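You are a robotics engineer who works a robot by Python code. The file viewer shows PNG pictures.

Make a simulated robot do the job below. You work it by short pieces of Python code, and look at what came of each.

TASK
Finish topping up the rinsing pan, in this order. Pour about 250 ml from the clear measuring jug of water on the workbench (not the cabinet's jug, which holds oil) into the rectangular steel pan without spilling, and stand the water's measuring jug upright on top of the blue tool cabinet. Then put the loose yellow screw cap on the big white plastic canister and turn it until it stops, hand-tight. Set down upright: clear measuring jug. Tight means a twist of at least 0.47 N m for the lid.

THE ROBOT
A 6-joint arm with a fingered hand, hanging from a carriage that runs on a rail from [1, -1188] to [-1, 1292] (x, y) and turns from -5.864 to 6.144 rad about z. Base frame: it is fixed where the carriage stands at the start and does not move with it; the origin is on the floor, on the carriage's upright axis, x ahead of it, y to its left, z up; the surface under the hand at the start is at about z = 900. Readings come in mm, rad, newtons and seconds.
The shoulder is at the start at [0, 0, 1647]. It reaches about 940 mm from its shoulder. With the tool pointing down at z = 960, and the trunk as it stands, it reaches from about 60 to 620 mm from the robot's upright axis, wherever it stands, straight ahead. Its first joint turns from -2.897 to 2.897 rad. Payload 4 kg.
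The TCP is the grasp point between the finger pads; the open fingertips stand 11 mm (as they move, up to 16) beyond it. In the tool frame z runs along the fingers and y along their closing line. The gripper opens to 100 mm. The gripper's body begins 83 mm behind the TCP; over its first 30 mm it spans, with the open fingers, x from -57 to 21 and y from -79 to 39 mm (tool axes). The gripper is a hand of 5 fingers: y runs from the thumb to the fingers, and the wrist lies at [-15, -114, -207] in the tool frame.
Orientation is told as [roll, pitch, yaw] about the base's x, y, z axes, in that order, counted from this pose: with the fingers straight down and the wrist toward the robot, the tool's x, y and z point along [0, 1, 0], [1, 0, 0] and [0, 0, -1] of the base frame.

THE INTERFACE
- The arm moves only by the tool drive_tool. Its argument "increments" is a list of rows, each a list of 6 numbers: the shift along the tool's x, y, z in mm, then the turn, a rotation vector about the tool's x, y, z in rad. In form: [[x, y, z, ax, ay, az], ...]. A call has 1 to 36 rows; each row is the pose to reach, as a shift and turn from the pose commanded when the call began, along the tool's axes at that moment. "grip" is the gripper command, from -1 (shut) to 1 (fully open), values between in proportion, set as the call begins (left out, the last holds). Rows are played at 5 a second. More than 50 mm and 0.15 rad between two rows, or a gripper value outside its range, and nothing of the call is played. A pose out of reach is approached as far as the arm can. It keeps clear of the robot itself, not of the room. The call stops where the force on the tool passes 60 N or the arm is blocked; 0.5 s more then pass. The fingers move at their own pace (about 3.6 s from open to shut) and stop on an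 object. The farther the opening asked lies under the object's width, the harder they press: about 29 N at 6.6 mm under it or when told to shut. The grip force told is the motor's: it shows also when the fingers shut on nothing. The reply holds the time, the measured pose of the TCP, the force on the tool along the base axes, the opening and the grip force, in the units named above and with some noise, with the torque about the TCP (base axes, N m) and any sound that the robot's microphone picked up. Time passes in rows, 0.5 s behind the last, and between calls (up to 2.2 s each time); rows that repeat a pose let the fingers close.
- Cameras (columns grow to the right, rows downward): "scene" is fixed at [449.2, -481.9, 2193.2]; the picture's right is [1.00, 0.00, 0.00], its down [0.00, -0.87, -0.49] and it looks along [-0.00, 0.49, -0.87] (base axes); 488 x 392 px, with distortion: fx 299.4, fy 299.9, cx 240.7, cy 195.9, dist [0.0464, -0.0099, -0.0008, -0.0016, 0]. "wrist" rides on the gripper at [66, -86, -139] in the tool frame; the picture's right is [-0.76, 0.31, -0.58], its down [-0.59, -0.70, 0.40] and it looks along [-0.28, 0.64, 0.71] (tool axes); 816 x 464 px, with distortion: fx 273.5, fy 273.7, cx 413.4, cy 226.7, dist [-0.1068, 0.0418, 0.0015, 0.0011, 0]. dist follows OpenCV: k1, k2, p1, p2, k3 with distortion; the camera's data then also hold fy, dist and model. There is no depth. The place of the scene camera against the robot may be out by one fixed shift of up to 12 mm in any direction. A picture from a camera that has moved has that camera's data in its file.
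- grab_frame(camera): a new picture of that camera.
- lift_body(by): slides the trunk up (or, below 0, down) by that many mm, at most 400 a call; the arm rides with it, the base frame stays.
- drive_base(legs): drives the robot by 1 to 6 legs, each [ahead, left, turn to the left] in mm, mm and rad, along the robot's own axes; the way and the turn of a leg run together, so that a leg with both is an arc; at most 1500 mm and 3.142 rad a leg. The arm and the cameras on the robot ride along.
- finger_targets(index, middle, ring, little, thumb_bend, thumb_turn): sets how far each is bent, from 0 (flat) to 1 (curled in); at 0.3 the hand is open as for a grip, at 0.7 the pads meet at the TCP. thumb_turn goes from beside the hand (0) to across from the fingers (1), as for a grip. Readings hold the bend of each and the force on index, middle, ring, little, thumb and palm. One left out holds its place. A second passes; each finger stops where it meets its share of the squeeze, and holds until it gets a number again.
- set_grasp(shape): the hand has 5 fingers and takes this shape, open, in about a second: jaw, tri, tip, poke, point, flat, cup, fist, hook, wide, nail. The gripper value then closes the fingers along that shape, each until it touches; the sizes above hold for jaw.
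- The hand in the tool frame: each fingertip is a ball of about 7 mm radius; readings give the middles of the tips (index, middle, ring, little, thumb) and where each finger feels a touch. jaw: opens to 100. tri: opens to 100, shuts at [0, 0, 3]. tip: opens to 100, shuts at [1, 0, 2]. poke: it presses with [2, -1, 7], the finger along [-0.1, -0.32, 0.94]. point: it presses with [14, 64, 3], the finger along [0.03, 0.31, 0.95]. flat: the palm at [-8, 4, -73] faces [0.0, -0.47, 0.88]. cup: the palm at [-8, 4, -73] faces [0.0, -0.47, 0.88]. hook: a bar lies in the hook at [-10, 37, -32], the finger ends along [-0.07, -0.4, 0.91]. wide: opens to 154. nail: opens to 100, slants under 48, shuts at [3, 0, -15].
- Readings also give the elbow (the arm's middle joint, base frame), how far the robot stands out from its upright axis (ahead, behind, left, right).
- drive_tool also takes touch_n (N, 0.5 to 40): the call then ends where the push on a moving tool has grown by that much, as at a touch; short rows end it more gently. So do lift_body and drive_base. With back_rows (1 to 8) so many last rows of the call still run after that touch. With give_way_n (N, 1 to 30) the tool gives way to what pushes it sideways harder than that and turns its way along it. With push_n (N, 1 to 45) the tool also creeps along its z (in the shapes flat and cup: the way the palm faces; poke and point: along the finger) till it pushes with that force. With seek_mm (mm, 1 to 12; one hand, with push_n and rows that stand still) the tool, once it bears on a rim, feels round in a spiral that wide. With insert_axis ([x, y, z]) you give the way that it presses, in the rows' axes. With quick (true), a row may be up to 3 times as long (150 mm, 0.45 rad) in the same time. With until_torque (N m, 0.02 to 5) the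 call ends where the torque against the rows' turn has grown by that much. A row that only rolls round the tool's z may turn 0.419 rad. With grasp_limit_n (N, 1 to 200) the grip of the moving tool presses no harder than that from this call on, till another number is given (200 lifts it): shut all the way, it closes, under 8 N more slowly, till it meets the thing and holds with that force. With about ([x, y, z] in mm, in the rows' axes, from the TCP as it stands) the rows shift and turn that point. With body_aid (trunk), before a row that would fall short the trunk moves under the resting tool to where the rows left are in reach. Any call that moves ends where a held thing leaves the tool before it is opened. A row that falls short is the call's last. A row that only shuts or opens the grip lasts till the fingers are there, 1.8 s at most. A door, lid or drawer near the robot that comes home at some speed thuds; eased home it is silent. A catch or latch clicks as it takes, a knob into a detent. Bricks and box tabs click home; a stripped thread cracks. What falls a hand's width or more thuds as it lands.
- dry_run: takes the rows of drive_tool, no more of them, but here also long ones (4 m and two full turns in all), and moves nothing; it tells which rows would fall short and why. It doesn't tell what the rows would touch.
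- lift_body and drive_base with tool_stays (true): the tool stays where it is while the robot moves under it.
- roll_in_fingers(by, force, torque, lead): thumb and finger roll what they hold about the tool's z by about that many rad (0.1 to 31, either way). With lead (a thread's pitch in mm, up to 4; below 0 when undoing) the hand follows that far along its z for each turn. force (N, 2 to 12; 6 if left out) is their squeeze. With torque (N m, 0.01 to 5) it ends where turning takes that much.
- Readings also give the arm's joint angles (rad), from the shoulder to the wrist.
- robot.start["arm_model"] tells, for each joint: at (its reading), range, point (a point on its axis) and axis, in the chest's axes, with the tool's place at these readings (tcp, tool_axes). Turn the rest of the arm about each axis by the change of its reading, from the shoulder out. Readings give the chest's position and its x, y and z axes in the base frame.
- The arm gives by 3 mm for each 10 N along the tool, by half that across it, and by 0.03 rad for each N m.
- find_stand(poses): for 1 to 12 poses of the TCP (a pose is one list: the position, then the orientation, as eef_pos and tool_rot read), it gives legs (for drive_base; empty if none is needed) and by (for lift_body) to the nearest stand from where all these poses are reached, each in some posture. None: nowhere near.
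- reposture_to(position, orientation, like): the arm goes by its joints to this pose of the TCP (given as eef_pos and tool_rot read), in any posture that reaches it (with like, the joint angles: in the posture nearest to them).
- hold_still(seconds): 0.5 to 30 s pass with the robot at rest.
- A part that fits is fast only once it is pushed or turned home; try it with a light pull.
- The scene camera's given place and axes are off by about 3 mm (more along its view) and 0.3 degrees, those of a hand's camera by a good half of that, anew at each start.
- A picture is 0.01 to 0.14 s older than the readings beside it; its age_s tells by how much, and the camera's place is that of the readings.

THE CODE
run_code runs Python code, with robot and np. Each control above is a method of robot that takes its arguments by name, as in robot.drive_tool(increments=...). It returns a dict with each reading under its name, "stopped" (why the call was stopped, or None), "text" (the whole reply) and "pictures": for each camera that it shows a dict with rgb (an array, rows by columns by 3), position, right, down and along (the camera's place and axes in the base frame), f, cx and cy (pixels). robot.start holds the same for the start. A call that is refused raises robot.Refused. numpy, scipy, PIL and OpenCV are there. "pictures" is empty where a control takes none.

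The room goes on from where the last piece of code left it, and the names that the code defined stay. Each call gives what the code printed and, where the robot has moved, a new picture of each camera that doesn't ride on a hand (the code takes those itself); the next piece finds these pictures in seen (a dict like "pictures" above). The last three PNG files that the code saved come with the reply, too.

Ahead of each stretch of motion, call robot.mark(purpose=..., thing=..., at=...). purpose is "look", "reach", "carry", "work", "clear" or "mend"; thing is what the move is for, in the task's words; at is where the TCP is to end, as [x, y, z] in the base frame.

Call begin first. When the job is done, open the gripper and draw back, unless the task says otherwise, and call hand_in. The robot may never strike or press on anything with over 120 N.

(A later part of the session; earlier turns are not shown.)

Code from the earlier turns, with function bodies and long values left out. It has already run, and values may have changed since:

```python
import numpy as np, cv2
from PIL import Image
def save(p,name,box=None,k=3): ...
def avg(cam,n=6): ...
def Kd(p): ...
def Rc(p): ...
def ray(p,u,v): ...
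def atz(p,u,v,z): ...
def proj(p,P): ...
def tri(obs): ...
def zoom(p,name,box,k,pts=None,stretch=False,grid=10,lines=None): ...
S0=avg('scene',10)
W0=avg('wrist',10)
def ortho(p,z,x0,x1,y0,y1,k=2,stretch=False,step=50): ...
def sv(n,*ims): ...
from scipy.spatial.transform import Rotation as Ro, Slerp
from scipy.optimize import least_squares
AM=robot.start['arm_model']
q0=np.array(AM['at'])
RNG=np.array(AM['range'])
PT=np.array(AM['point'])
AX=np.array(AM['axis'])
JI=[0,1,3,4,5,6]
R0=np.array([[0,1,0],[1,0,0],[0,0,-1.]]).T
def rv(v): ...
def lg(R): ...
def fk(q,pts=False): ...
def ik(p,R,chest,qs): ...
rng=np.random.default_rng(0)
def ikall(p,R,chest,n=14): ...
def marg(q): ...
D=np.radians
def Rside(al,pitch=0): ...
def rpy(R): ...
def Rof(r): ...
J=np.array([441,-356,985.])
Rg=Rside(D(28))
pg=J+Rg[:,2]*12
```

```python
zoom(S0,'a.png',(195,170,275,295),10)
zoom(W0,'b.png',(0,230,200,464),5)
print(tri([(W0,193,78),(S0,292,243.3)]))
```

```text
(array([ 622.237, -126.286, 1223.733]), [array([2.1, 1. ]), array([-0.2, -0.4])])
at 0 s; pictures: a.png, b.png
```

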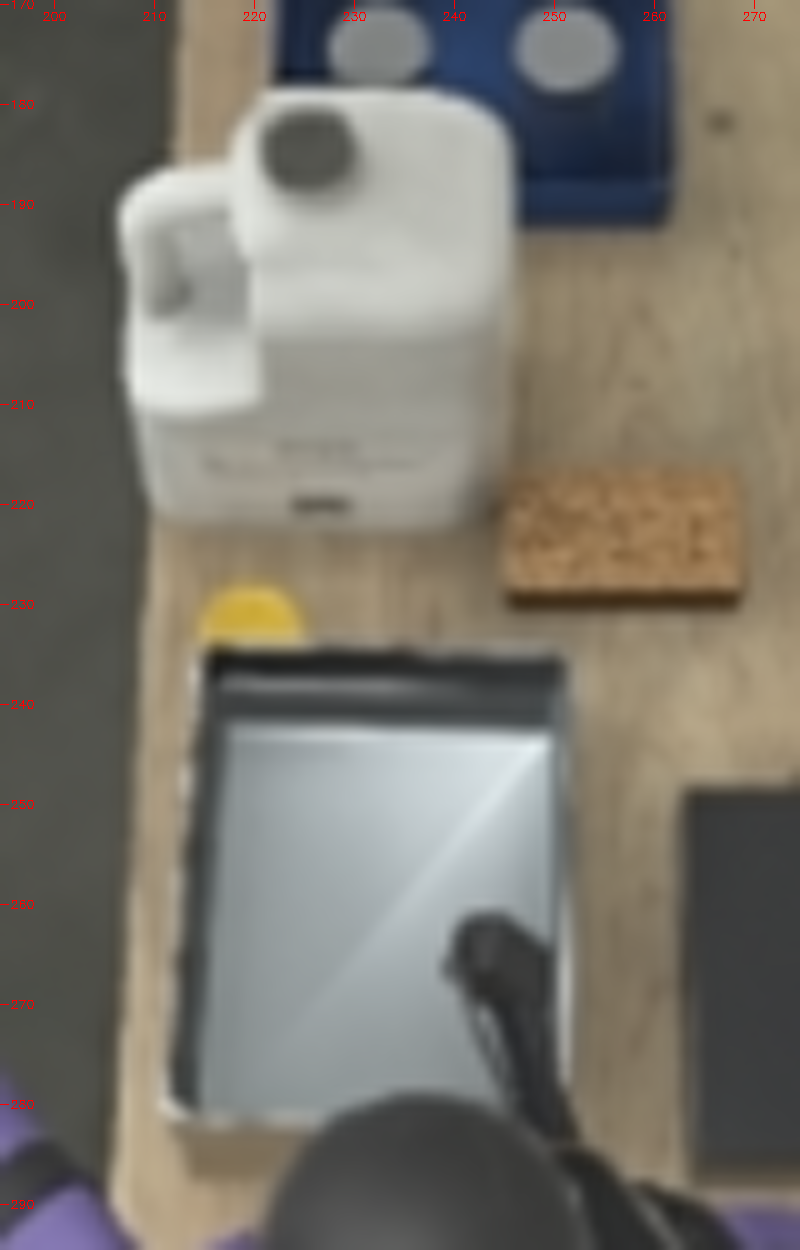

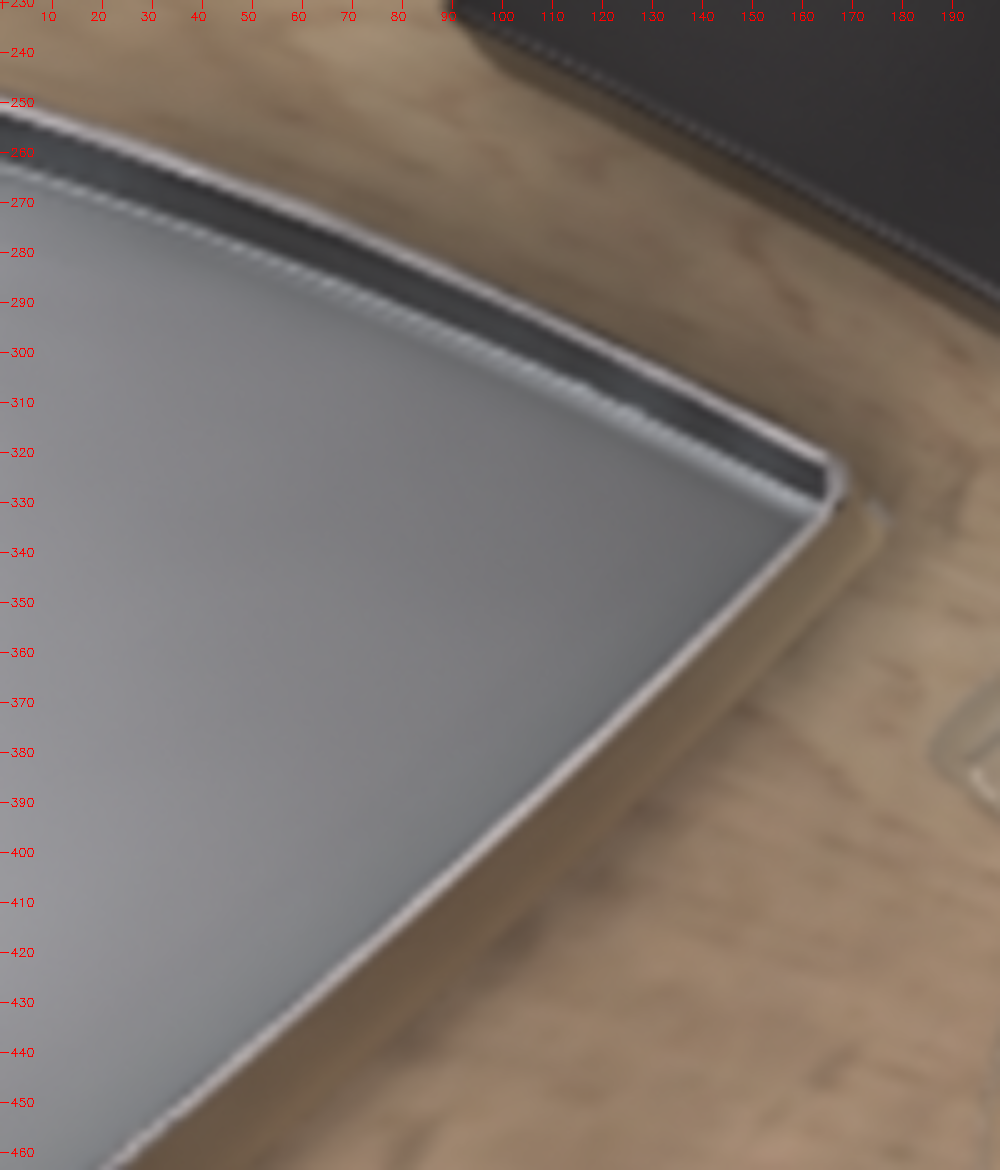

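```python
def Rz(a): return rv([0,0,a])
sp=D(-100); Rj0=Rz(sp)  # jug frame: x to spout, z up
lipj=np.array([65,0,155.]); oj=np.array([441,-356,900.])
def tool_from_jug(Rj,o): return o+Rj@Rj0.T@(pg-oj), Rj@Rj0.T@Rg
def pourpose(lip,sig,th):
    Rj=Rz(sig)@rv([0,th,0]); return tool_from_jug(Rj,np.array(lip)-Rj@lipj)
for cy in(0,-150):
  for cz in(1480,1440,1400,1350):
    ch=np.array([0,cy,cz]); q=np.array([1.18,.2,0,1.42,-1.02,0,1.6]); print(cy,cz)
    for nm,(p,R) in [('pre',(pg-Rg[:,2]*100,Rg)),('g',(pg,Rg)),('up',(pg+[0,0,130],Rg)),('p0',pourpose([420,-190,1185],D(-90),0)),('p40',pourpose([420,-150,1130],D(-90),D(40))),('p65',pourpose([420,-120,1075],D(-90),D(65))),('p82',pourpose([420,-120,1050],D(-90),D(82)))]:
        q,e=ik(p,R,ch,q); print('  ',nm,p.round(),q.round(2),round(e,1),round(marg(q),2))
```

```text
0 1480
   pre [ 363. -397.  985.] [ 1.44  0.55  0.    0.29 -1.33  0.19  0.86] 5.6 0.13
   g [ 452. -350.  985.] [ 1.2   0.65  0.    0.03 -1.21  0.4   0.76] 0.2 0.0
   up [ 452. -350. 1115.] [ 1.22  0.79  0.    0.03 -1.42  0.36  0.82] 53.8 0.0
   p0 [ 429. -118. 1115.] [ 0.93 -0.25  0.    1.91 -0.94 -0.05  1.64] 0.0 0.52
   p40 [ 429.  -50. 1123.] [ 0.53 -0.41  0.    1.98 -0.55  0.01  2.27] 0.0 0.59
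   p65 [ 429.  -26. 1111.] [ 0.24 -0.44  0.    1.95 -0.25  0.08  2.69] 0.0 0.31
   p82 [ 429.  -41. 1112.] [ 0.26 -0.44  0.    1.96 -0.26  0.07  2.99] 0.0 0.01
0 1440
   pre [ 363. -397.  985.] [ 1.44  0.38  0.    0.8  -1.31  0.11  1.19] 0.0 0.16
   g [ 452. -350.  985.] [ 1.18  0.28  0.    0.98 -1.05  0.16  1.3 ] 0.0 0.42
   up [ 452. -350. 1115.] [ 1.18  0.2   0.    1.55 -1.03 -0.1   1.73] 0.0 0.44
   p0 [ 429. -118. 1115.] [ 0.93 -0.25  0.    2.04 -0.96 -0.13  1.75] 0.0 0.51
   p40 [ 429.  -50. 1123.] [ 0.54 -0.41  0.    2.11 -0.55 -0.1   2.33] 0.0 0.46
   p65 [ 429.  -26. 1111.] [ 0.24 -0.46  0.    2.08 -0.25 -0.04  2.72] 0.0 0.28
   p82 [ 429.  -41. 1112.] [ 0.25 -0.46  0.    2.08 -0.25 -0.04  3.  ] 3.0 0.0
0 1400
   pre [ 363. -397.  985.] [ 1.44  0.3   0.    1.08 -1.29  0.05  1.39] 0.0 0.18
   g [ 452. -350.  985.] [ 1.18  0.23  0.    1.21 -1.03  0.07  1.45] 0.0 0.44
   up [ 452. -350. 1115.] [ 1.18  0.22  0.    1.67 -1.05 -0.16  1.84] 0.0 0.42
   p0 [ 429. -118. 1115.] [ 0.93 -0.22  0.    2.16 -0.98 -0.21  1.87] 0.0 0.4
   p40 [ 429.  -50. 1123.] [ 0.54 -0.4   0.    2.23 -0.57 -0.21  2.4 ] 0.0 0.34
   p65 [ 429.  -26. 1111.] [ 0.24 -0.46  0.    2.2  -0.25 -0.16  2.75] 0.0 0.25
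   p82 [ 429.  -41. 1112.] [ 0.2  -0.46  0.    2.2  -0.18 -0.15  3.  ] 8.0 0.0
0 1350
   pre [ 363. -397.  985.] [ 1.44  0.27  0.    1.32 -1.28 -0.01  1.59] 0.0 0.18
   g [ 452. -350.  985.] [ 1.18  0.2   0.    1.42 -1.02 -0.02  1.61] 0.0 0.44
   up [ 452. -350. 1115.] [ 1.18  0.26  0.    1.79 -1.08 -0.24  1.99] 0.0 0.39
   p0 [ 429. -118. 1115.] [ 0.94 -0.17  0.    2.3  -1.03 -0.31  2.05] 0.0 0.27
   p40 [ 429.  -50. 1123.] [ 0.55 -0.37  0.    2.37 -0.61 -0.35  2.51] 0.0 0.2
   p65 [ 429.  -26. 1111.] [ 0.25 -0.43  0.    2.35 -0.27 -0.31  2.79] 0.0 0.21
   p82 [ 429.  -41. 1112.] [ 0.13 -0.44  0.    2.35 -0.09 -0.32  3.  ] 11.4 0.0
-150 1480
   pre [ 363. -397.  985.] [ 1.36 -0.04  0.    1.23 -1.23  0.13  1.21] 0.0 0.24
   g [ 452. -350.  985.] [ 0.94 -0.07  0.    1.3  -0.81  0.24  1.33] 0.0 0.66
   up [ 452. -350. 1115.] [ 0.93 -0.16  0.    1.83 -0.77 -0.07  1.64] 0.0 0.69
   p0 [ 429. -118. 1115.] [ 0.05 -0.46  0.    2.05 -0.07 -0.02  1.57] 0.0 0.51
   p40 [ 429.  -50. 1123.] [-0.6  -0.39  0.    1.97  0.58  0.01  2.26] 0.0 0.6
   p65 [ 429.  -26. 1111.] [-0.8  -0.32  0.    1.86  0.79  0.03  2.72] 0.0 0.28
   p82 [ 429.  -41. 1112.] [-0.79 -0.32  0.    1.88  0.79  0.02  3.  ] 2.2 0.0
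-150 1440
   pre [ 363. -397.  985.] [ 1.36 -0.09  0.    1.45 -1.21  0.08  1.37] 0.0 0.26
   g [ 452. -350.  985.] [ 0.93 -0.12  0.    1.49 -0.78  0.14  1.43] 0.0 0.68
   up [ 452. -350. 1115.] [ 0.93 -0.15  0.    1.95 -0.79 -0.16  1.73] 0.0 0.61
   p0 [ 429. -118. 1115.] [ 0.05 -0.47  0.    2.18 -0.07 -0.14  1.58] 0.0 0.39
   p40 [ 429.  -50. 1123.] [-0.6  -0.4   0.    2.1   0.59 -0.1   2.2 ] 0.0 0.47
   p65 [ 429.  -26. 1111.] [-0.8  -0.32  0.    2.    0.79 -0.06  2.63] 0.0 0.37
   p82 [ 429.  -41. 1112.] [-0.79 -0.33  0.    2.01  0.79 -0.06  2.92] 0.0 0.08
-150 1400
   pre [ 363. -397.  985.] [ 1.36 -0.13  0.    1.63 -1.2   0.03  1.5 ] 0.0 0.26
   g [ 452. -350.  985.] [ 0.93 -0.14  0.    1.65 -0.77  0.05  1.53] 0.0 0.69
   up [ 452. -350. 1115.] [ 0.94 -0.13  0.    2.06 -0.81 -0.26  1.83] 0.0 0.5
   p0 [ 429. -118. 1115.] [ 0.06 -0.46  0.    2.29 -0.08 -0.26  1.59] 0.0 0.27
   p40 [ 429.  -50. 1123.] [-0.6  -0.39  0.    2.22  0.61 -0.21  2.12] 0.0 0.35
   p65 [ 429.  -26. 1111.] [-0.8  -0.32  0.    2.13  0.81 -0.15  2.53] 0.0 0.44
   p82 [ 429.  -41. 1112.] [-0.79 -0.32  0.    2.14  0.8  -0.15  2.83] 0.0 0.17
-150 1350
   pre [ 363. -397.  985.] [ 1.36 -0.14  0.    1.82 -1.2  -0.04  1.67] 0.0 0.26
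   g [ 452. -350.  985.] [ 0.93 -0.16  0.    1.83 -0.77 -0.07  1.64] 0.0 0.69
   up [ 452. -350. 1115.] [ 0.95 -0.08  0.    2.19 -0.87 -0.37  1.98] 0.0 0.38
   p0 [ 429. -118. 1115.] [ 0.06 -0.42  0.    2.43 -0.09 -0.43  1.61] 0.0 0.14
   p40 [ 429.  -50. 1123.] [-0.62 -0.35  0.    2.36  0.65 -0.35  2.01] 0.0 0.21
   p65 [ 429.  -26. 1111.] [-0.81 -0.28  0.    2.27  0.84 -0.27  2.4 ] 0.0 0.3
   p82 [ 429.  -41. 1112.] [-0.8  -0.29  0.    2.28  0.84 -0.27  2.69] 0.0 0.29
at 0 s; pictures: none, as the robot has not moved
```

```python
L={'r':robot.start}
def rd(r,show=True):
    L['r']=r
    if show: print(r['text'])
    return r
def brief(r):
    L['r']=r
    print({k:r.get(k) for k in('t','stopped','eef_pos','tool_rot','force','torque','width','gripper_force','finger forces','joint angles','chest position')}, {k:v for k,v in r.items() if k not in robot.start})
    return r
def cur(): r=L['r']; return np.array(r['eef_pos'],float),Rof(r['tool_rot'])
def rows_of(poses,base=None):
    p,R=base or cur(); return [[float(x) for x in np.r_[R.T@(a-p),lg(R.T@B)]] for a,B in poses]
def dense(way,blend=0.35,n=40):
    P=np.array([w[0] for w in way],float); Rs=Ro.from_matrix([w[1] for w in way])
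    d=[max(np.linalg.norm(P[i+1]-P[i]),330*(Rs[i].inv()*Rs[i+1]).magnitude(),1e-3) for i in range(len(P)-1)]
    s=np.r_[0,np.cumsum(d)]; ss=np.linspace(0,s[-1],600)
    X=np.c_[np.stack([np.interp(ss,s,P[:,i]) for i in range(3)],1),(Rs[0].inv()*Slerp(s,Rs)(ss)).as_rotvec()]
    if len(way)>2 and blend:
        h=max(1,int(blend*min(d)/s[-1]*600)); Xp=np.r_[2*X[0]-X[h:0:-1],X,2*X[-1]-X[-2:-h-2:-1]]
        X=np.stack([np.convolve(Xp[:,i],np.ones(2*h+1)/(2*h+1),'valid') for i in range(6)],1)
    return [(x[:3],way[0][1]@rv(x[3:])) for x in X]
def timed(ds,v=40,w=0.12,ramp=3):
    c=np.r_[0,np.cumsum([max(np.linalg.norm(b[0]-a[0])/v,np.linalg.norm(lg(a[1].T@b[1]))/w) for a,b in zip(ds,ds[1:])])]
    n=1
    while True:
        st=np.array([min(1,(i+1)/(ramp+1),(n-i)/(ramp+1)) for i in range(n)])
        if st.sum()>=c[-1]: break
        n+=1
    t=np.cumsum(st)/st.sum()*c[-1]
    return [ds[min(len(ds)-1,int(np.argmin(abs(c-x))))] for x in t[:-1]]+[ds[-1]]
def plan(way,v=40,w=0.12,ramp=2,blend=0.35,start=None): return timed(dense([start or cur()]+[(np.array(a,float),b) for a,b in way],blend),v,w,ramp)
def check(ps,chest=None,q=None,every=1):
    q=np.array(L['r']['joint angles']) if q is None else q; ch=np.array(L['r']['chest position'] if chest is None else chest,float)
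    for i,(p,R) in enumerate(ps):
        q,e=ik(p,R,ch,q)
        if i%every==0 or i==len(ps)-1 or e>1:
            P=fk(q,True)[2]+ch; print(i,p.round(),q.round(2),round(e,1),round(marg(q),2),'el',P[3].round(),'j5',P[4].round(),'j6',P[5].round())
    return q
def go(ps,**kw): return brief(robot.drive_tool(increments=rows_of(ps),**kw))
def mark(pu,th,at): robot.mark(purpose=pu,thing=th,at=[float(round(x,1)) for x in at])
pre=pg-Rg[:,2]*105; pre[2]=980
q=check([cur()],[0,-250,1647])
ps=plan([(pre+[0,0,260],Rg)],45,.14); q=check(ps,[0,-250,1647],q,2)
check([(pre,Rg),(pg,Rg),(pg+[0,0,130],Rg),pourpose([420,-190,1185],D(-90),0),pourpose([420,-150,1130],D(-90),D(40)),pourpose([420,-120,1075],D(-90),D(65)),pourpose([420,-120,1050],D(-90),D(85))],[0,-250,1387],q)
```

```text
0 [ 550. -336. 1283.] [ 0.39  0.48  0.    1.76 -1.47 -1.35  1.17] 23.0 0.0 el [ 190. -328. 1336.] j5 [ 392. -412. 1463.] j6 [ 427. -342. 1468.]
0 [ 546. -337. 1282.] [ 0.41  0.46  0.    1.79 -1.47 -1.31  1.19] 22.1 0.0 el [ 182. -330. 1332.] j5 [ 382. -417. 1460.] j6 [ 418. -348. 1465.]
1 [ 537. -340. 1280.] [ 0.46  0.42  0.    1.84 -1.47 -1.24  1.24] 19.6 0.0 el [ 166. -332. 1323.] j5 [ 360. -428. 1453.] j6 [ 400. -361. 1458.]
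2 [ 523. -345. 1277.] [ 0.53  0.36  0.    1.9  -1.47 -1.14  1.3 ] 14.4 0.0 el [ 143. -333. 1313.] j5 [ 330. -442. 1443.] j6 [ 375. -378. 1448.]
3 [ 509. -350. 1274.] [ 0.59  0.31  0.    1.95 -1.47 -1.05  1.36] 8.1 0.0 el [ 122. -333. 1304.] j5 [ 302. -455. 1433.] j6 [ 351. -394. 1438.]
4 [ 496. -354. 1271.] [ 0.67  0.25  0.    1.98 -1.47 -0.95  1.42] 0.9 0.0 el [ 102. -330. 1297.] j5 [ 274. -466. 1423.] j6 [ 327. -409. 1428.]
6 [ 468. -363. 1264.] [ 0.8   0.08  0.    2.04 -1.3  -0.74  1.36] 0.0 0.16 el [  47. -298. 1280.] j5 [ 210. -465. 1378.] j6 [ 276. -425. 1389.]
8 [ 441. -372. 1258.] [ 0.92 -0.07  0.    2.04 -1.2  -0.53  1.35] 0.0 0.27 el [   7. -259. 1274.] j5 [ 155. -454. 1335.] j6 [ 229. -431. 1346.]
10 [ 414. -381. 1252.] [ 1.04 -0.2   0.    2.   -1.14 -0.32  1.37] 0.0 0.33 el [ -18. -219. 1276.] j5 [ 109. -436. 1295.] j6 [ 187. -427. 1303.]
12 [ 386. -391. 1246.] [ 1.15 -0.3   0.    1.93 -1.11 -0.13  1.42] 0.0 0.36 el [ -30. -183. 1281.] j5 [  73. -412. 1260.] j6 [ 151. -415. 1262.]
14 [ 363. -398. 1241.] [ 1.23 -0.37  0.    1.87 -1.09  0.02  1.48] 0.0 0.37 el [ -33. -157. 1287.] j5 [  49. -389. 1233.] j6 [ 127. -400. 1231.]
15 [ 359. -400. 1240.] [ 1.24 -0.38  0.    1.86 -1.09  0.04  1.49] 0.0 0.38 el [ -33. -152. 1289.] j5 [  45. -384. 1228.] j6 [ 122. -396. 1225.]
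0 [ 359. -400.  980.] [ 1.24 -0.38  0.    1.86 -1.09  0.04  1.49] 0.0 0.38 el [ -33. -152. 1029.] j5 [  45. -384.  968.] j6 [ 122. -396.  965.]
1 [ 452. -350.  985.] [ 0.55 -0.33  0.    1.85 -0.39  0.05  1.55] 0.0 0.71 el [ -73. -205. 1024.] j5 [ 138. -335.  974.] j6 [ 215. -347.  970.]
2 [ 452. -350. 1115.] [ 0.56 -0.32  0.    2.25 -0.43 -0.33  1.72] 0.0 0.32 el [ -68. -208. 1023.] j5 [ 142. -339. 1075.] j6 [ 215. -347. 1100.]
3 [ 429. -118. 1115.] [-0.68 -0.35  0.    2.28  0.7  -0.28  1.34] 0.0 0.29 el [ -70. -307. 1025.] j5 [ 121. -151. 1079.] j6 [ 196. -155. 1100.]
4 [ 429.  -50. 1123.] [-1.   -0.17  0.    2.12  1.01 -0.2   1.95] 0.0 0.45 el [ -14. -272. 1015.] j5 [ 119.  -65. 1072.] j6 [ 196.  -69. 1087.]
5 [ 429.  -26. 1111.] [-1.08 -0.09  0.    1.99  1.09 -0.14  2.41] 0.0 0.37 el [   2. -245. 1014.] j5 [ 119.  -26. 1059.] j6 [ 196.  -28. 1071.]
6 [ 429.  -44. 1116.] [-1.08 -0.09  0.    2.01  1.1  -0.15  2.74] 0.0 0.26 el [   2. -247. 1014.] j5 [ 119.  -29. 1065.] j6 [ 196.  -32. 1077.]
at 0 s; pictures: none, as the robot has not moved
```

```python
ps=plan([(pre+[0,0,280],Rg)],45,.14); q=check(ps,None,None,3)
for sg in(-100,-110,-120):
    print(sg);check([(pre,Rg),(pg,Rg),(pg+[0,0,130],Rg),pourpose([405,-190,1185],D(sg),0),pourpose([405,-150,1130],D(sg),D(40)),pourpose([405,-120,1075],D(sg),D(65)),pourpose([405,-120,1050],D(sg),D(85))],[0,0,1367],q)
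print(robot.dry_run(increments=rows_of(ps))['text'])
```

```text
0 [ 546. -337. 1282.] [ 0.84  0.82  0.    1.15 -1.43 -1.08  0.72] 0.0 0.04 el [ 199. -219. 1420.] j5 [ 363. -401. 1482.] j6 [ 427. -357. 1486.]
3 [ 509. -350. 1278.] [ 0.99  0.72  0.    1.22 -1.47 -0.82  0.91] 1.0 0.0 el [ 150. -227. 1393.] j5 [ 286. -434. 1447.] j6 [ 355. -397. 1450.]
6 [ 468. -363. 1273.] [ 1.15  0.6   0.    1.24 -1.45 -0.55  1.07] 0.0 0.02 el [  99. -220. 1363.] j5 [ 202. -448. 1395.] j6 [ 276. -425. 1397.]
9 [ 427. -377. 1268.] [ 1.29  0.49  0.    1.23 -1.41 -0.31  1.21] 0.0 0.06 el [  59. -197. 1336.] j5 [ 130. -440. 1336.] j6 [ 207. -430. 1337.]
12 [ 386. -391. 1263.] [ 1.4   0.37  0.    1.21 -1.35 -0.1   1.37] 0.0 0.12 el [  30. -166. 1315.] j5 [  73. -412. 1279.] j6 [ 151. -415. 1279.]
15 [ 359. -400. 1260.] [ 1.46  0.29  0.    1.21 -1.3   0.02  1.5 ] 0.0 0.17 el [  17. -139. 1302.] j5 [  45. -384. 1247.] j6 [ 122. -396. 1245.]
-100
0 [ 359. -400.  980.] [ 1.45  0.28  0.    1.22 -1.3   0.02  1.5 ] 0.0 0.17 el [  16. -139. 1021.] j5 [  45. -384.  967.] j6 [ 122. -396.  965.]
1 [ 452. -350.  985.] [ 1.18  0.21  0.    1.35 -1.02  0.01  1.56] 0.0 0.44 el [  43. -104. 1011.] j5 [ 138. -334.  971.] j6 [ 215. -347.  970.]
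2 [ 452. -350. 1115.] [ 1.18  0.24  0.    1.76 -1.07 -0.22  1.94] 0.0 0.4 el [  47. -116. 1016.] j5 [ 139. -341. 1084.] j6 [ 215. -347. 1100.]
3 [ 427. -120. 1115.] [ 0.76 -0.32  0.    2.32 -0.65 -0.35  1.83] 0.0 0.24 el [ -58.   56. 1003.] j5 [ 117. -112. 1074.] j6 [ 190. -117. 1100.]
4 [ 432.  -53. 1123.] [ 0.15 -0.43  0.    2.34  0.01 -0.33  2.27] 0.0 0.23 el [-119.   18. 1014.] j5 [ 126.  -19. 1061.] j6 [ 199.  -31. 1087.]
5 [ 431.  -29. 1111.] [-0.19 -0.43  0.    2.29  0.36 -0.26  2.6 ] 0.0 0.27 el [-119.  -22. 1014.] j5 [ 126.   24. 1050.] j6 [ 200.    9. 1071.]
6 [ 428.  -47. 1116.] [-0.16 -0.43  0.    2.31  0.35 -0.28  2.95] 0.0 0.05 el [-120.  -19. 1014.] j5 [ 126.   20. 1055.] j6 [ 200.    5. 1077.]
-110
0 [ 359. -400.  980.] [ 1.45  0.28  0.    1.22 -1.3   0.02  1.5 ] 0.0 0.17 el [  16. -139. 1021.] j5 [  45. -384.  967.] j6 [ 122. -396.  965.]
1 [ 452. -350.  985.] [ 1.18  0.21  0.    1.35 -1.02  0.01  1.56] 0.0 0.44 el [  43. -104. 1011.] j5 [ 138. -334.  971.] j6 [ 215. -347.  970.]
2 [ 452. -350. 1115.] [ 1.18  0.24  0.    1.76 -1.07 -0.22  1.94] 0.0 0.4 el [  47. -116. 1016.] j5 [ 139. -341. 1084.] j6 [ 215. -347. 1100.]
3 [ 439. -125. 1115.] [ 0.4  -0.36  0.    2.33 -0.07 -0.4   1.6 ] 0.0 0.24 el [ -87.   37. 1006.] j5 [ 138.  -58. 1070.] j6 [ 206.  -80. 1100.]
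4 [ 448.  -59. 1123.] [-0.2  -0.34  0.    2.29  0.57 -0.31  2.07] 0.0 0.27 el [ -86.  -18. 1005.] j5 [ 154.   32. 1063.] j6 [ 222.    3. 1087.]
5 [ 446.  -35. 1111.] [-0.43 -0.3   0.    2.23  0.8  -0.23  2.46] 0.0 0.34 el [ -68.  -32. 1002.] j5 [ 156.   72. 1052.] j6 [ 226.   43. 1071.]
6 [ 440.  -52. 1116.] [-0.42 -0.31  0.    2.25  0.8  -0.25  2.79] 0.0 0.21 el [ -70.  -31. 1002.] j5 [ 155.   69. 1058.] j6 [ 224.   39. 1077.]
-120
0 [ 359. -400.  980.] [ 1.45  0.28  0.    1.22 -1.3   0.02  1.5 ] 0.0 0.17 el [  16. -139. 1021.] j5 [  45. -384.  967.] j6 [ 122. -396.  965.]
1 [ 452. -350.  985.] [ 1.18  0.21  0.    1.35 -1.02  0.01  1.56] 0.0 0.44 el [  43. -104. 1011.] j5 [ 138. -334.  971.] j6 [ 215. -347.  970.]
2 [ 452. -350. 1115.] [ 1.18  0.24  0.    1.76 -1.07 -0.22  1.94] 0.0 0.4 el [  47. -116. 1016.] j5 [ 139. -341. 1084.] j6 [ 215. -347. 1100.]
3 [ 449. -132. 1115.] [ 0.04 -0.3   0.    2.3   0.5  -0.38  1.37] 0.0 0.26 el [ -74.    3. 1001.] j5 [ 168.   -7. 1071.] j6 [ 228.  -48. 1100.]
4 [ 463.  -68. 1123.] [-0.38 -0.2   0.    2.21  0.93 -0.26  1.92] 0.0 0.35 el [-36. -14. 996.] j5 [ 189.   75. 1068.] j6 [ 252.   33. 1087.]
5 [ 460.  -43. 1111.] [-0.53 -0.16  0.    2.13  1.08 -0.18  2.36] 0.0 0.39 el [-18. -11. 995.] j5 [ 193.  113. 1056.] j6 [ 257.   71. 1071.]
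6 [ 451.  -59. 1116.] [-0.52 -0.16  0.    2.15  1.08 -0.19  2.69] 0.0 0.32 el [-19. -11. 995.] j5 [ 191.  111. 1062.] j6 [ 255.   68. 1077.]
every row is in reach
fingertips at the last pose, as now bent (base frame): [[385.0, -449.0, 1266.0], [389.0, -448.0, 1249.0], [386.0, -450.0, 1232.0], [365.0, -457.0, 1217.0], [334.0, -347.0, 1260.0]]
at 0 s; pictures: scene
```

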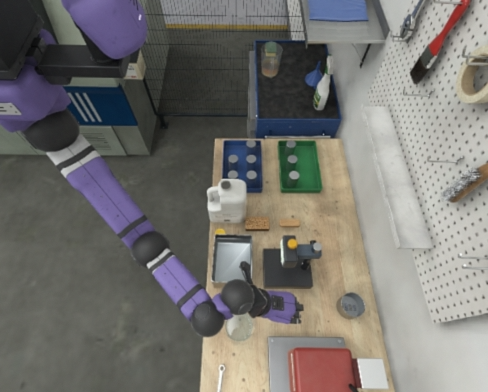

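```python
p,R=cur(); Rm=R@rv(lg(R.T@Rg)*.5)
ps=plan([([440,-350,1270],Rm),(pre+[0,0,280],Rg)],45,.14,blend=.9); check(ps,every=4)
mark('reach','clear measuring jug',pre+[0,0,280])
go(ps)
rd(robot.set_grasp(shape='wide'))
S1=avg('scene',10);W1=avg('wrist',6)
save(W1,'a.png',k=2); zoom(S1,'b.png',(110,250,290,380),8)
```

```text
0 [ 545. -337. 1282.] [ 0.84  0.81  0.    1.16 -1.43 -1.08  0.73] 0.0 0.03 el [ 198. -219. 1419.] j5 [ 362. -400. 1482.] j6 [ 426. -356. 1486.]
2 [ 519. -340. 1279.] [ 0.93  0.74  0.    1.23 -1.47 -0.91  0.87] 3.5 0.0 el [ 165. -222. 1397.] j5 [ 311. -419. 1459.] j6 [ 378. -379. 1462.]
3 [ 504. -343. 1277.] [ 0.99  0.69  0.    1.27 -1.47 -0.82  0.93] 5.2 0.0 el [ 146. -220. 1384.] j5 [ 280. -426. 1443.] j6 [ 349. -390. 1446.]
4 [ 489. -346. 1276.] [ 1.05  0.64  0.    1.29 -1.47 -0.73  0.99] 5.3 0.0 el [ 127. -218. 1372.] j5 [ 250. -431. 1426.] j6 [ 321. -399. 1429.]
5 [ 475. -350. 1274.] [ 1.1   0.6   0.    1.31 -1.47 -0.64  1.05] 4.0 0.0 el [ 109. -214. 1362.] j5 [ 221. -435. 1410.] j6 [ 294. -407. 1412.]
6 [ 460. -354. 1272.] [ 1.16  0.57  0.    1.31 -1.47 -0.55  1.1 ] 1.7 0.0 el [  94. -210. 1354.] j5 [ 194. -438. 1393.] j6 [ 268. -414. 1395.]
8 [ 433. -363. 1269.] [ 1.25  0.49  0.    1.3  -1.44 -0.39  1.19] 0.0 0.02 el [  66. -197. 1338.] j5 [ 144. -436. 1355.] j6 [ 221. -421. 1357.]
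12 [ 382. -386. 1263.] [ 1.4   0.35  0.    1.24 -1.36 -0.1   1.37] 0.0 0.11 el [  28. -160. 1312.] j5 [  69. -407. 1278.] j6 [ 147. -411. 1279.]
15 [ 359. -400. 1260.] [ 1.46  0.29  0.    1.21 -1.3   0.02  1.5 ] 0.0 0.17 el [  17. -139. 1302.] j5 [  45. -384. 1247.] j6 [ 122. -396. 1245.]
{'t': 1.1, 'stopped': None, 'eef_pos': [530.1, -339.5, 1278.7], 'tool_rot': [0.15, -0.088, -0.101], 'force': [-0.2, -0.1, 1.0], 'torque': [0.02, -0.01, -0.03], 'width': 99.8, 'gripper_force': 0.1, 'finger forces': [0.1, 0.1, 0.1, 0.0, 0.0, 0.1], 'joint angles': [0.901, 0.759, 0.0, 1.213, -1.457, -0.969, 0.829], 'chest position': [0.7, 0.8, 1647.1]} {'out of reach, approached as far as the arm can': 'row 3 (row 3: joint 4 at its end (1 is at the shoulder); short by 9.0 mm and 0.07 rad)', "joints allow a turn about the tool's z of": [0.698, 0.0]}
t: 2.0
eef_pos: [530.1, -339.6, 1278.7]
tool_rot: [0.148, -0.088, -0.101]
force: [-0.2, -1.0, 0.6]
torque: [0.03, 0.01, 0.02]
width: 152.7
gripper_force: 0.0
shape: wide
bend: [0.11, 0.16, 0.13, 0.0, 0.0, 1.0]
finger forces: [0.0, 0.0, 0.0, 0.0, 0.1, 0.0]
fingertips: [[6.1, 81.9, -20.7], [-10.8, 79.6, -13.2], [-28.8, 80.8, -16.0], [-47.3, 75.8, -41.4], [-1.1, -84.5, -13.2]]
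joint angles: [0.901, 0.761, 0.0, 1.211, -1.457, -0.97, 0.829]
elbow: [173.8, -221.8, 1405.0]
trunk travel left (down, up): [-600.0, 0.0]
robot x, y, heading: [3.5, 0.9, -0.003]
stands out: [619.0, 99.0, 100.0, 476.0]
chest position: [0.7, 0.8, 1647.1]
chest axes: [[1.0, 0.0, 0.0], [0.0, 1.0, 0.0], [0.0, 0.0, 1.0]]
at 2 s; pictures: scene, a.png, b.png
```

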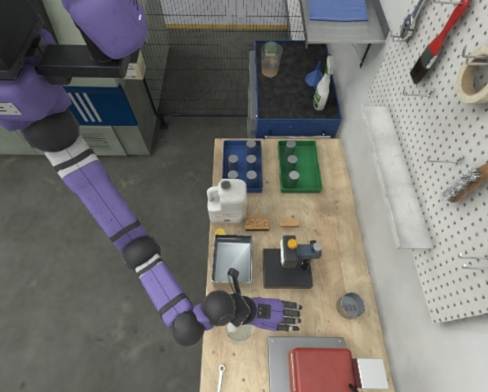

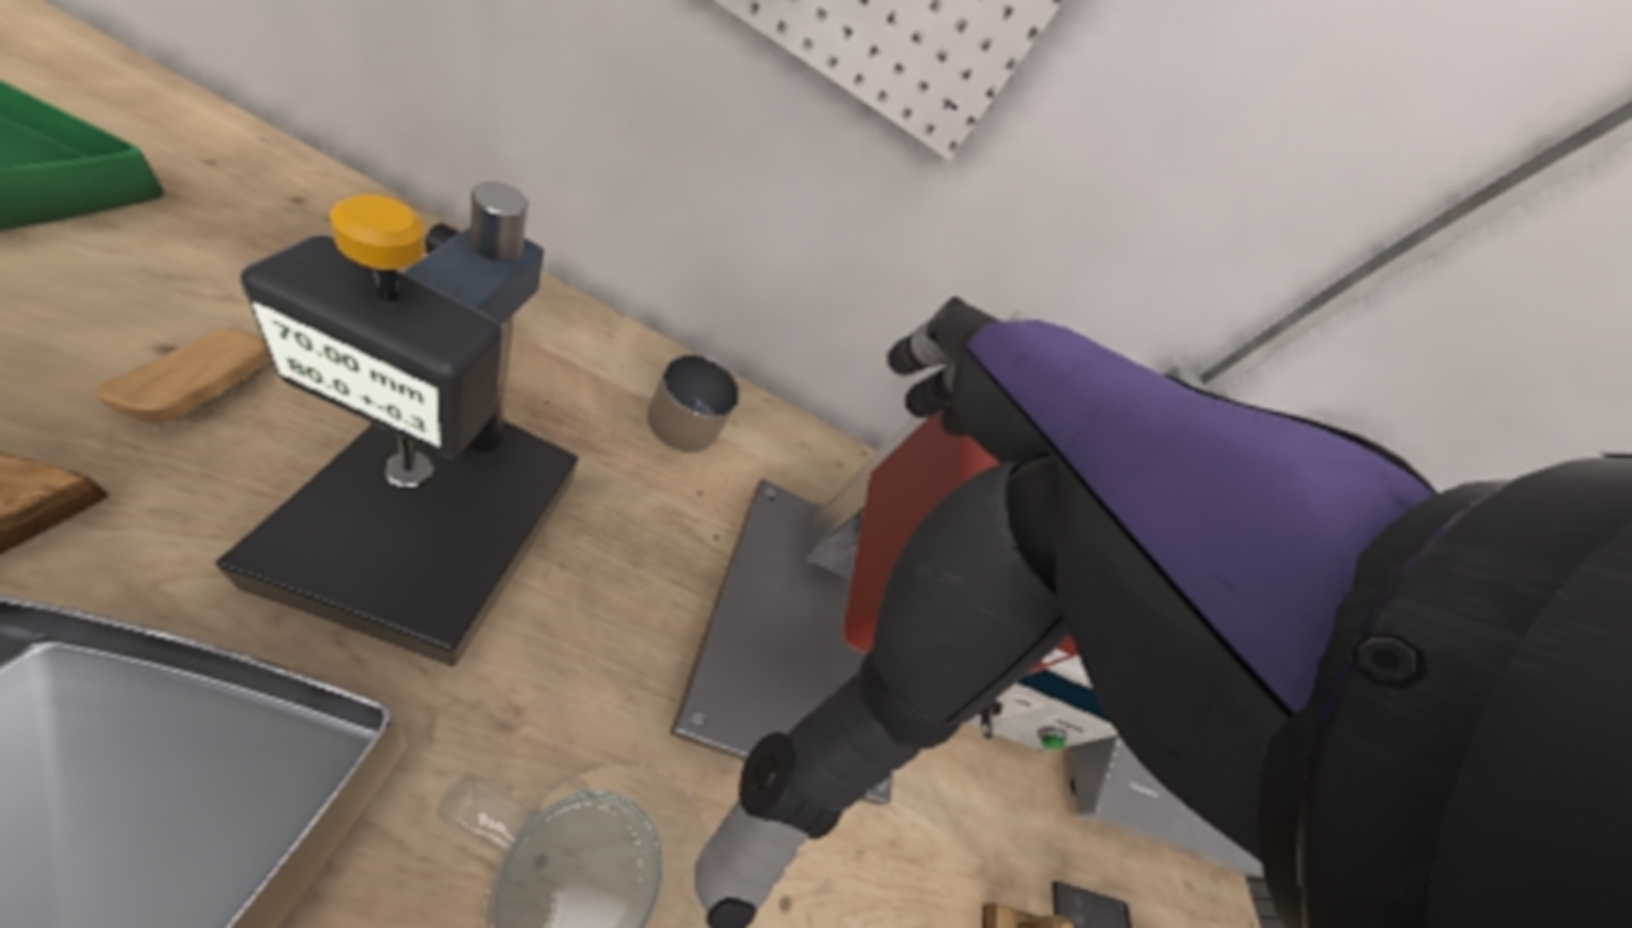

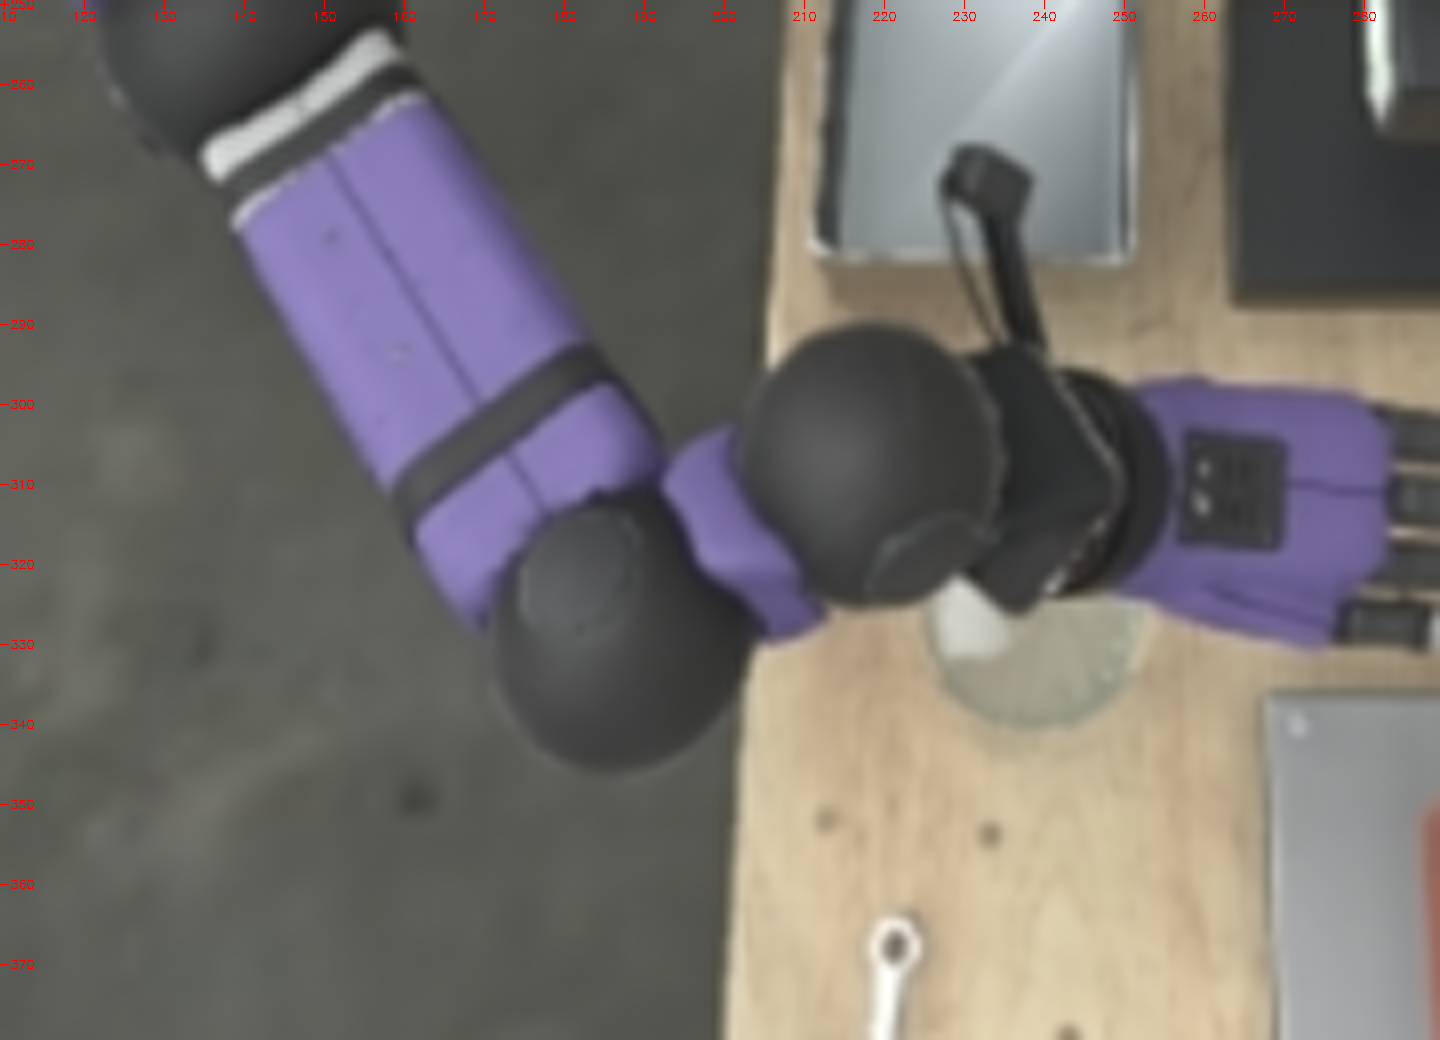

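```python
def jpath(target,v=45,w=.14,ramp=2,qseed=None):
    qa=np.array(L['r']['joint angles']);ch=np.array(L['r']['chest position']); p,R=cur(); qa,_=ik(p,R,ch,qa)
    qb,e=ik(np.array(target[0],float),target[1],ch,qa if qseed is None else qseed); assert e<1,e
    ds=[]
    for t in np.linspace(0,1,400):
        a,b=fk(qa+(qb-qa)*t); ds.append((a+ch,b))
    return timed(ds,v,w,ramp)
def go(ps,dry=True,**kw):
    rows=rows_of(ps)
    if dry:
        t=robot.dry_run(increments=rows)['text']
        assert t.startswith('every row is in reach'),t
    return brief(robot.drive_tool(increments=rows,**kw))
ps=jpath((pre+[0,0,280],Rg)); check(ps,every=3)
go(ps)
S2=avg('scene',10);W2=avg('wrist',6)
save(W2,'a.png',k=2); zoom(S2,'b.png',(110,270,290,392),8)
```

```text
0 [ 526. -340. 1275.] [ 0.92  0.75  0.    1.21 -1.45 -0.94  0.84] 0.0 0.02 el [ 171. -221. 1401.] j5 [ 321. -416. 1460.] j6 [ 388. -376. 1464.]
3 [ 497. -345. 1254.] [ 1.04  0.64  0.    1.21 -1.41 -0.72  0.99] 0.0 0.05 el [ 129. -217. 1372.] j5 [ 255. -433. 1406.] j6 [ 328. -404. 1409.]
6 [ 462. -357. 1246.] [ 1.18  0.53  0.    1.21 -1.38 -0.48  1.16] 0.0 0.09 el [  85. -201. 1345.] j5 [ 182. -434. 1349.] j6 [ 258. -418. 1352.]
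9 [ 417. -377. 1250.] [ 1.31  0.41  0.    1.21 -1.34 -0.23  1.33] 0.0 0.13 el [  47. -175. 1321.] j5 [ 110. -418. 1296.] j6 [ 188. -416. 1296.]
12 [ 366. -397. 1259.] [ 1.44  0.3   0.    1.21 -1.3  -0.01  1.48] 0.0 0.16 el [  20. -143. 1304.] j5 [  52. -388. 1252.] j6 [ 129. -399. 1250.]
13 [ 359. -400. 1260.] [ 1.46  0.29  0.    1.21 -1.3   0.02  1.5 ] 0.0 0.17 el [  17. -139. 1302.] j5 [  45. -384. 1247.] j6 [ 122. -396. 1245.]
{'t': 5.3, 'stopped': None, 'eef_pos': [356.9, -400.1, 1260.1], 'tool_rot': [1.572, 0.008, -1.077], 'force': [-0.2, 0.1, -0.3], 'torque': [0.0, 0.02, 0.0], 'width': 153.6, 'gripper_force': 0.1, 'finger forces': [0.0, 0.0, 0.0, 0.1, 0.0, 0.0], 'joint angles': [1.461, 0.286, 0.0, 1.213, -1.307, 0.016, 1.51], 'chest position': [0.7, 0.8, 1647.1]} {"joints allow a turn about the tool's z of": [0.524, -0.349]}
at 5 s; pictures: scene, a.png, b.png
```

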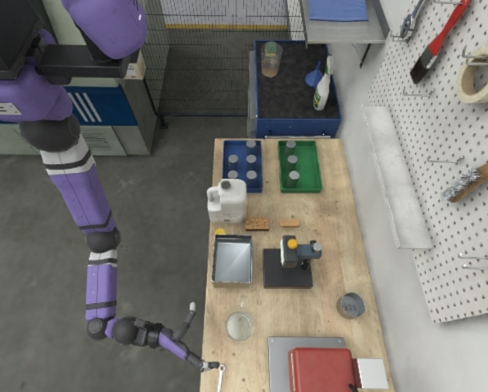

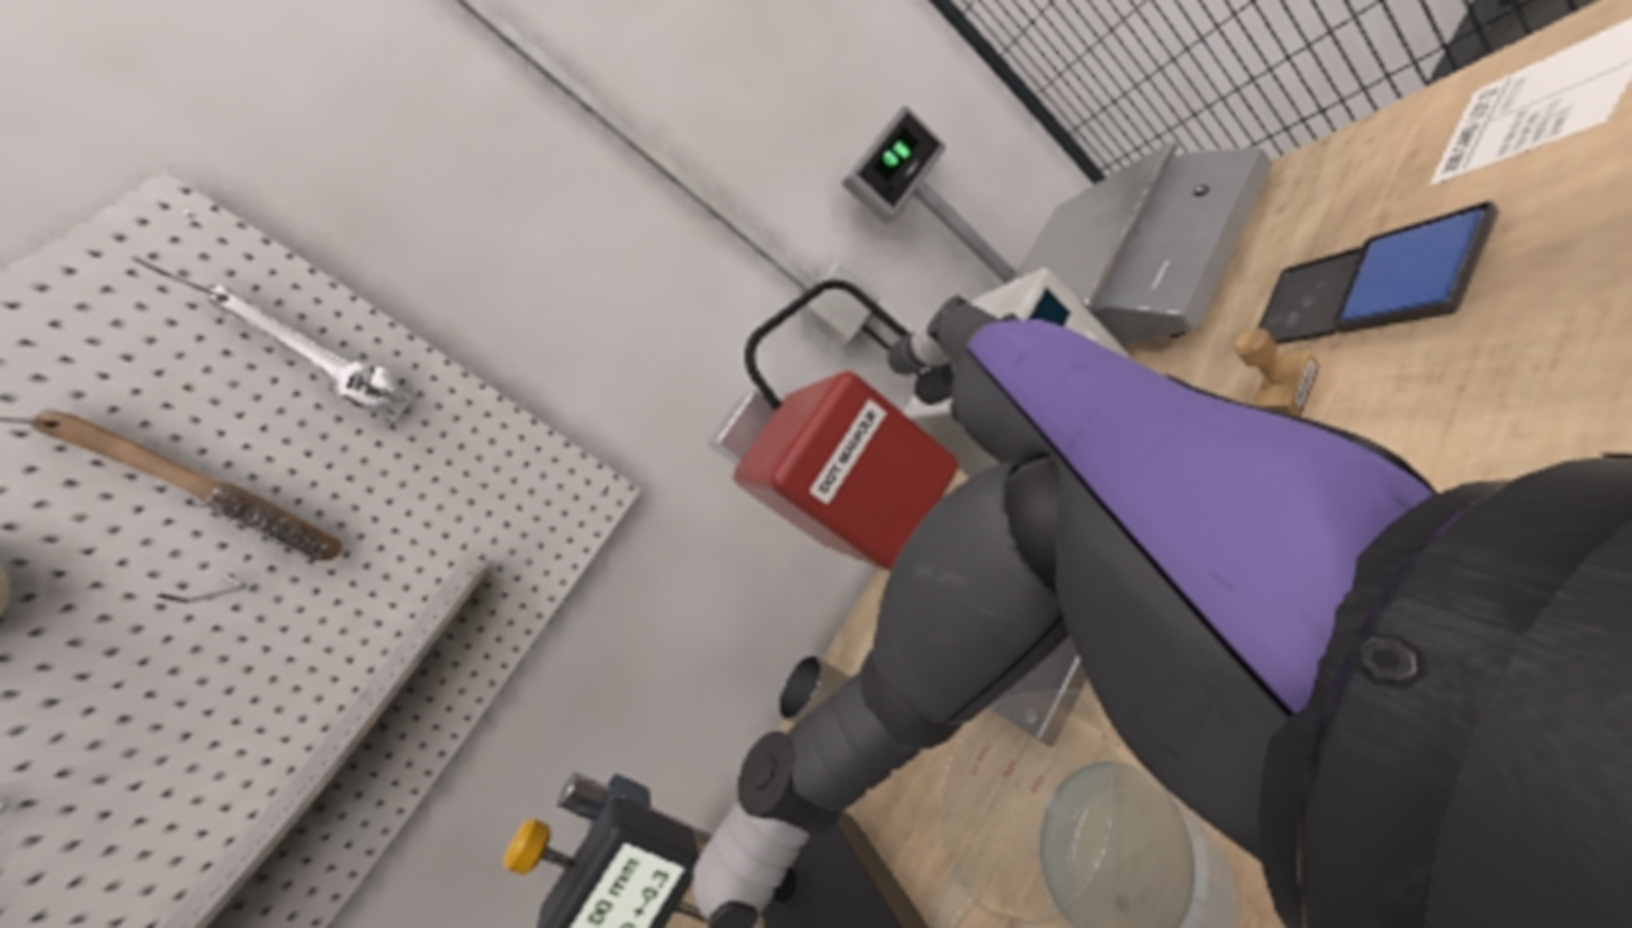

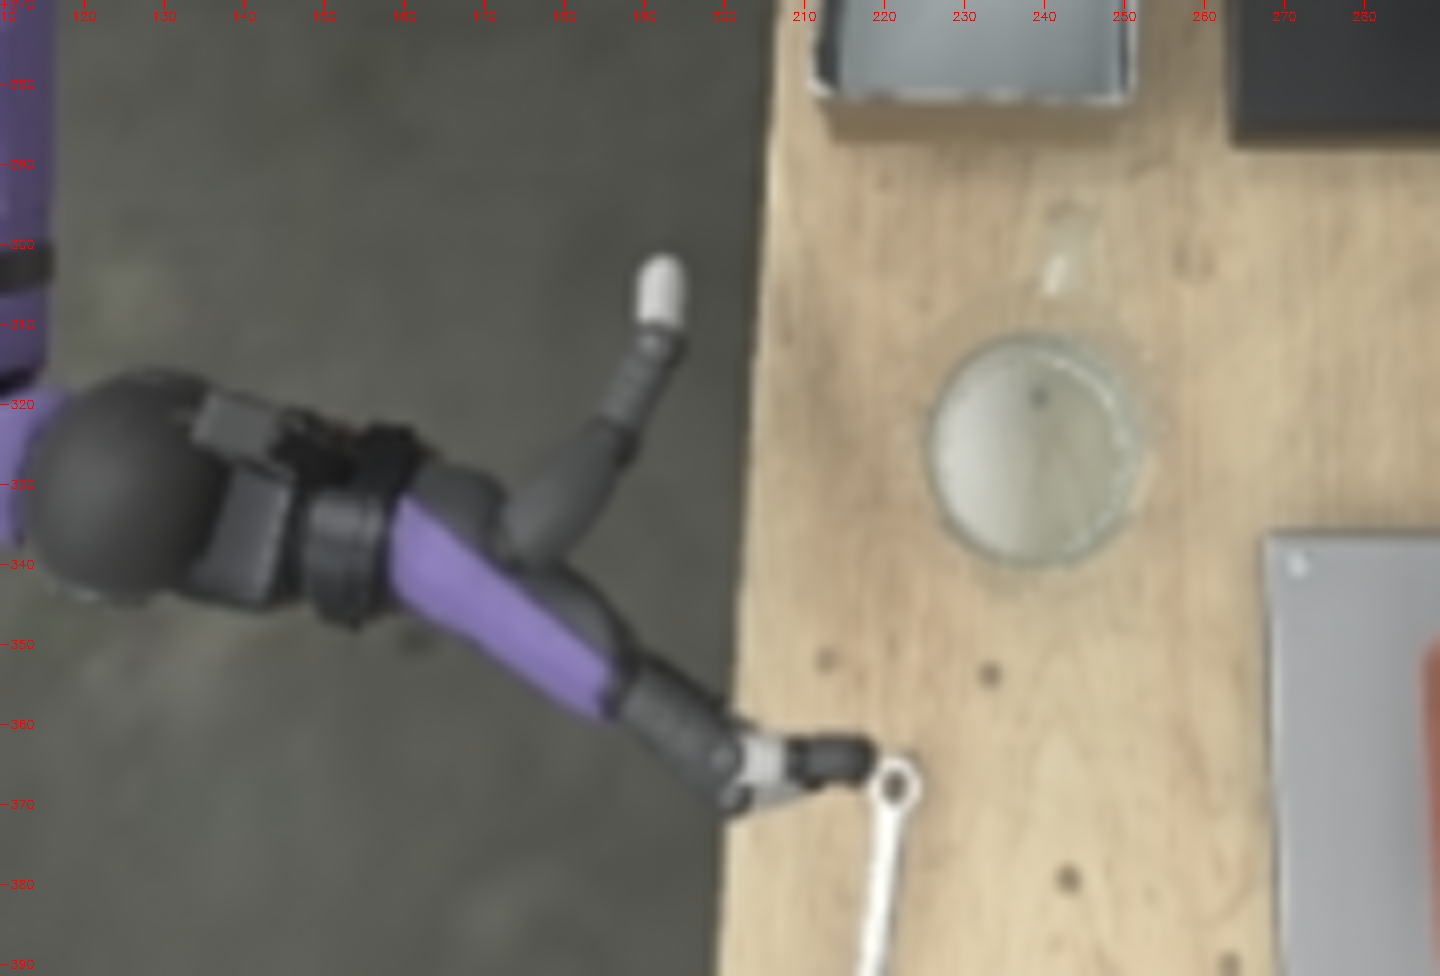

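```python
def totool(p,pose=None):
    P,R=pose or cur(); M=np.array([R[:,2],-R[:,1],R[:,0]]) # X=tool z, Y=-tool y, Z=tool x
    q=dict(p); q['position']=M@(p['position']-P)
    for k in('right','down','along'): q[k]=M@p[k]
    return q
pose2=cur()
im=ortho(totool(S2),3,-260,60,-120,170,3.5,False,20)
cv2.circle(im,(int((260-15)*3.5),int(170*3.5)),int(55*3.5),(0,255,0),1)
sv('a.png',im)
def circ(c,r,z,n=60): t=np.linspace(0,2*np.pi,n,endpoint=False); return np.c_[c[0]+r*np.cos(t),c[1]+r*np.sin(t),np.full(n,z)]
JP=np.r_[circ((441,-356),52,952),circ((441,-356),57,1060),circ((441,-356),50,900)]
zoom(W2,'b.png',(440,340,640,464),7,JP,True)
zoom(S2,'c.png',(210,285,275,355),15,JP,True,5)
```

```text
at 5 s; pictures: a.png, b.png, c.png
```

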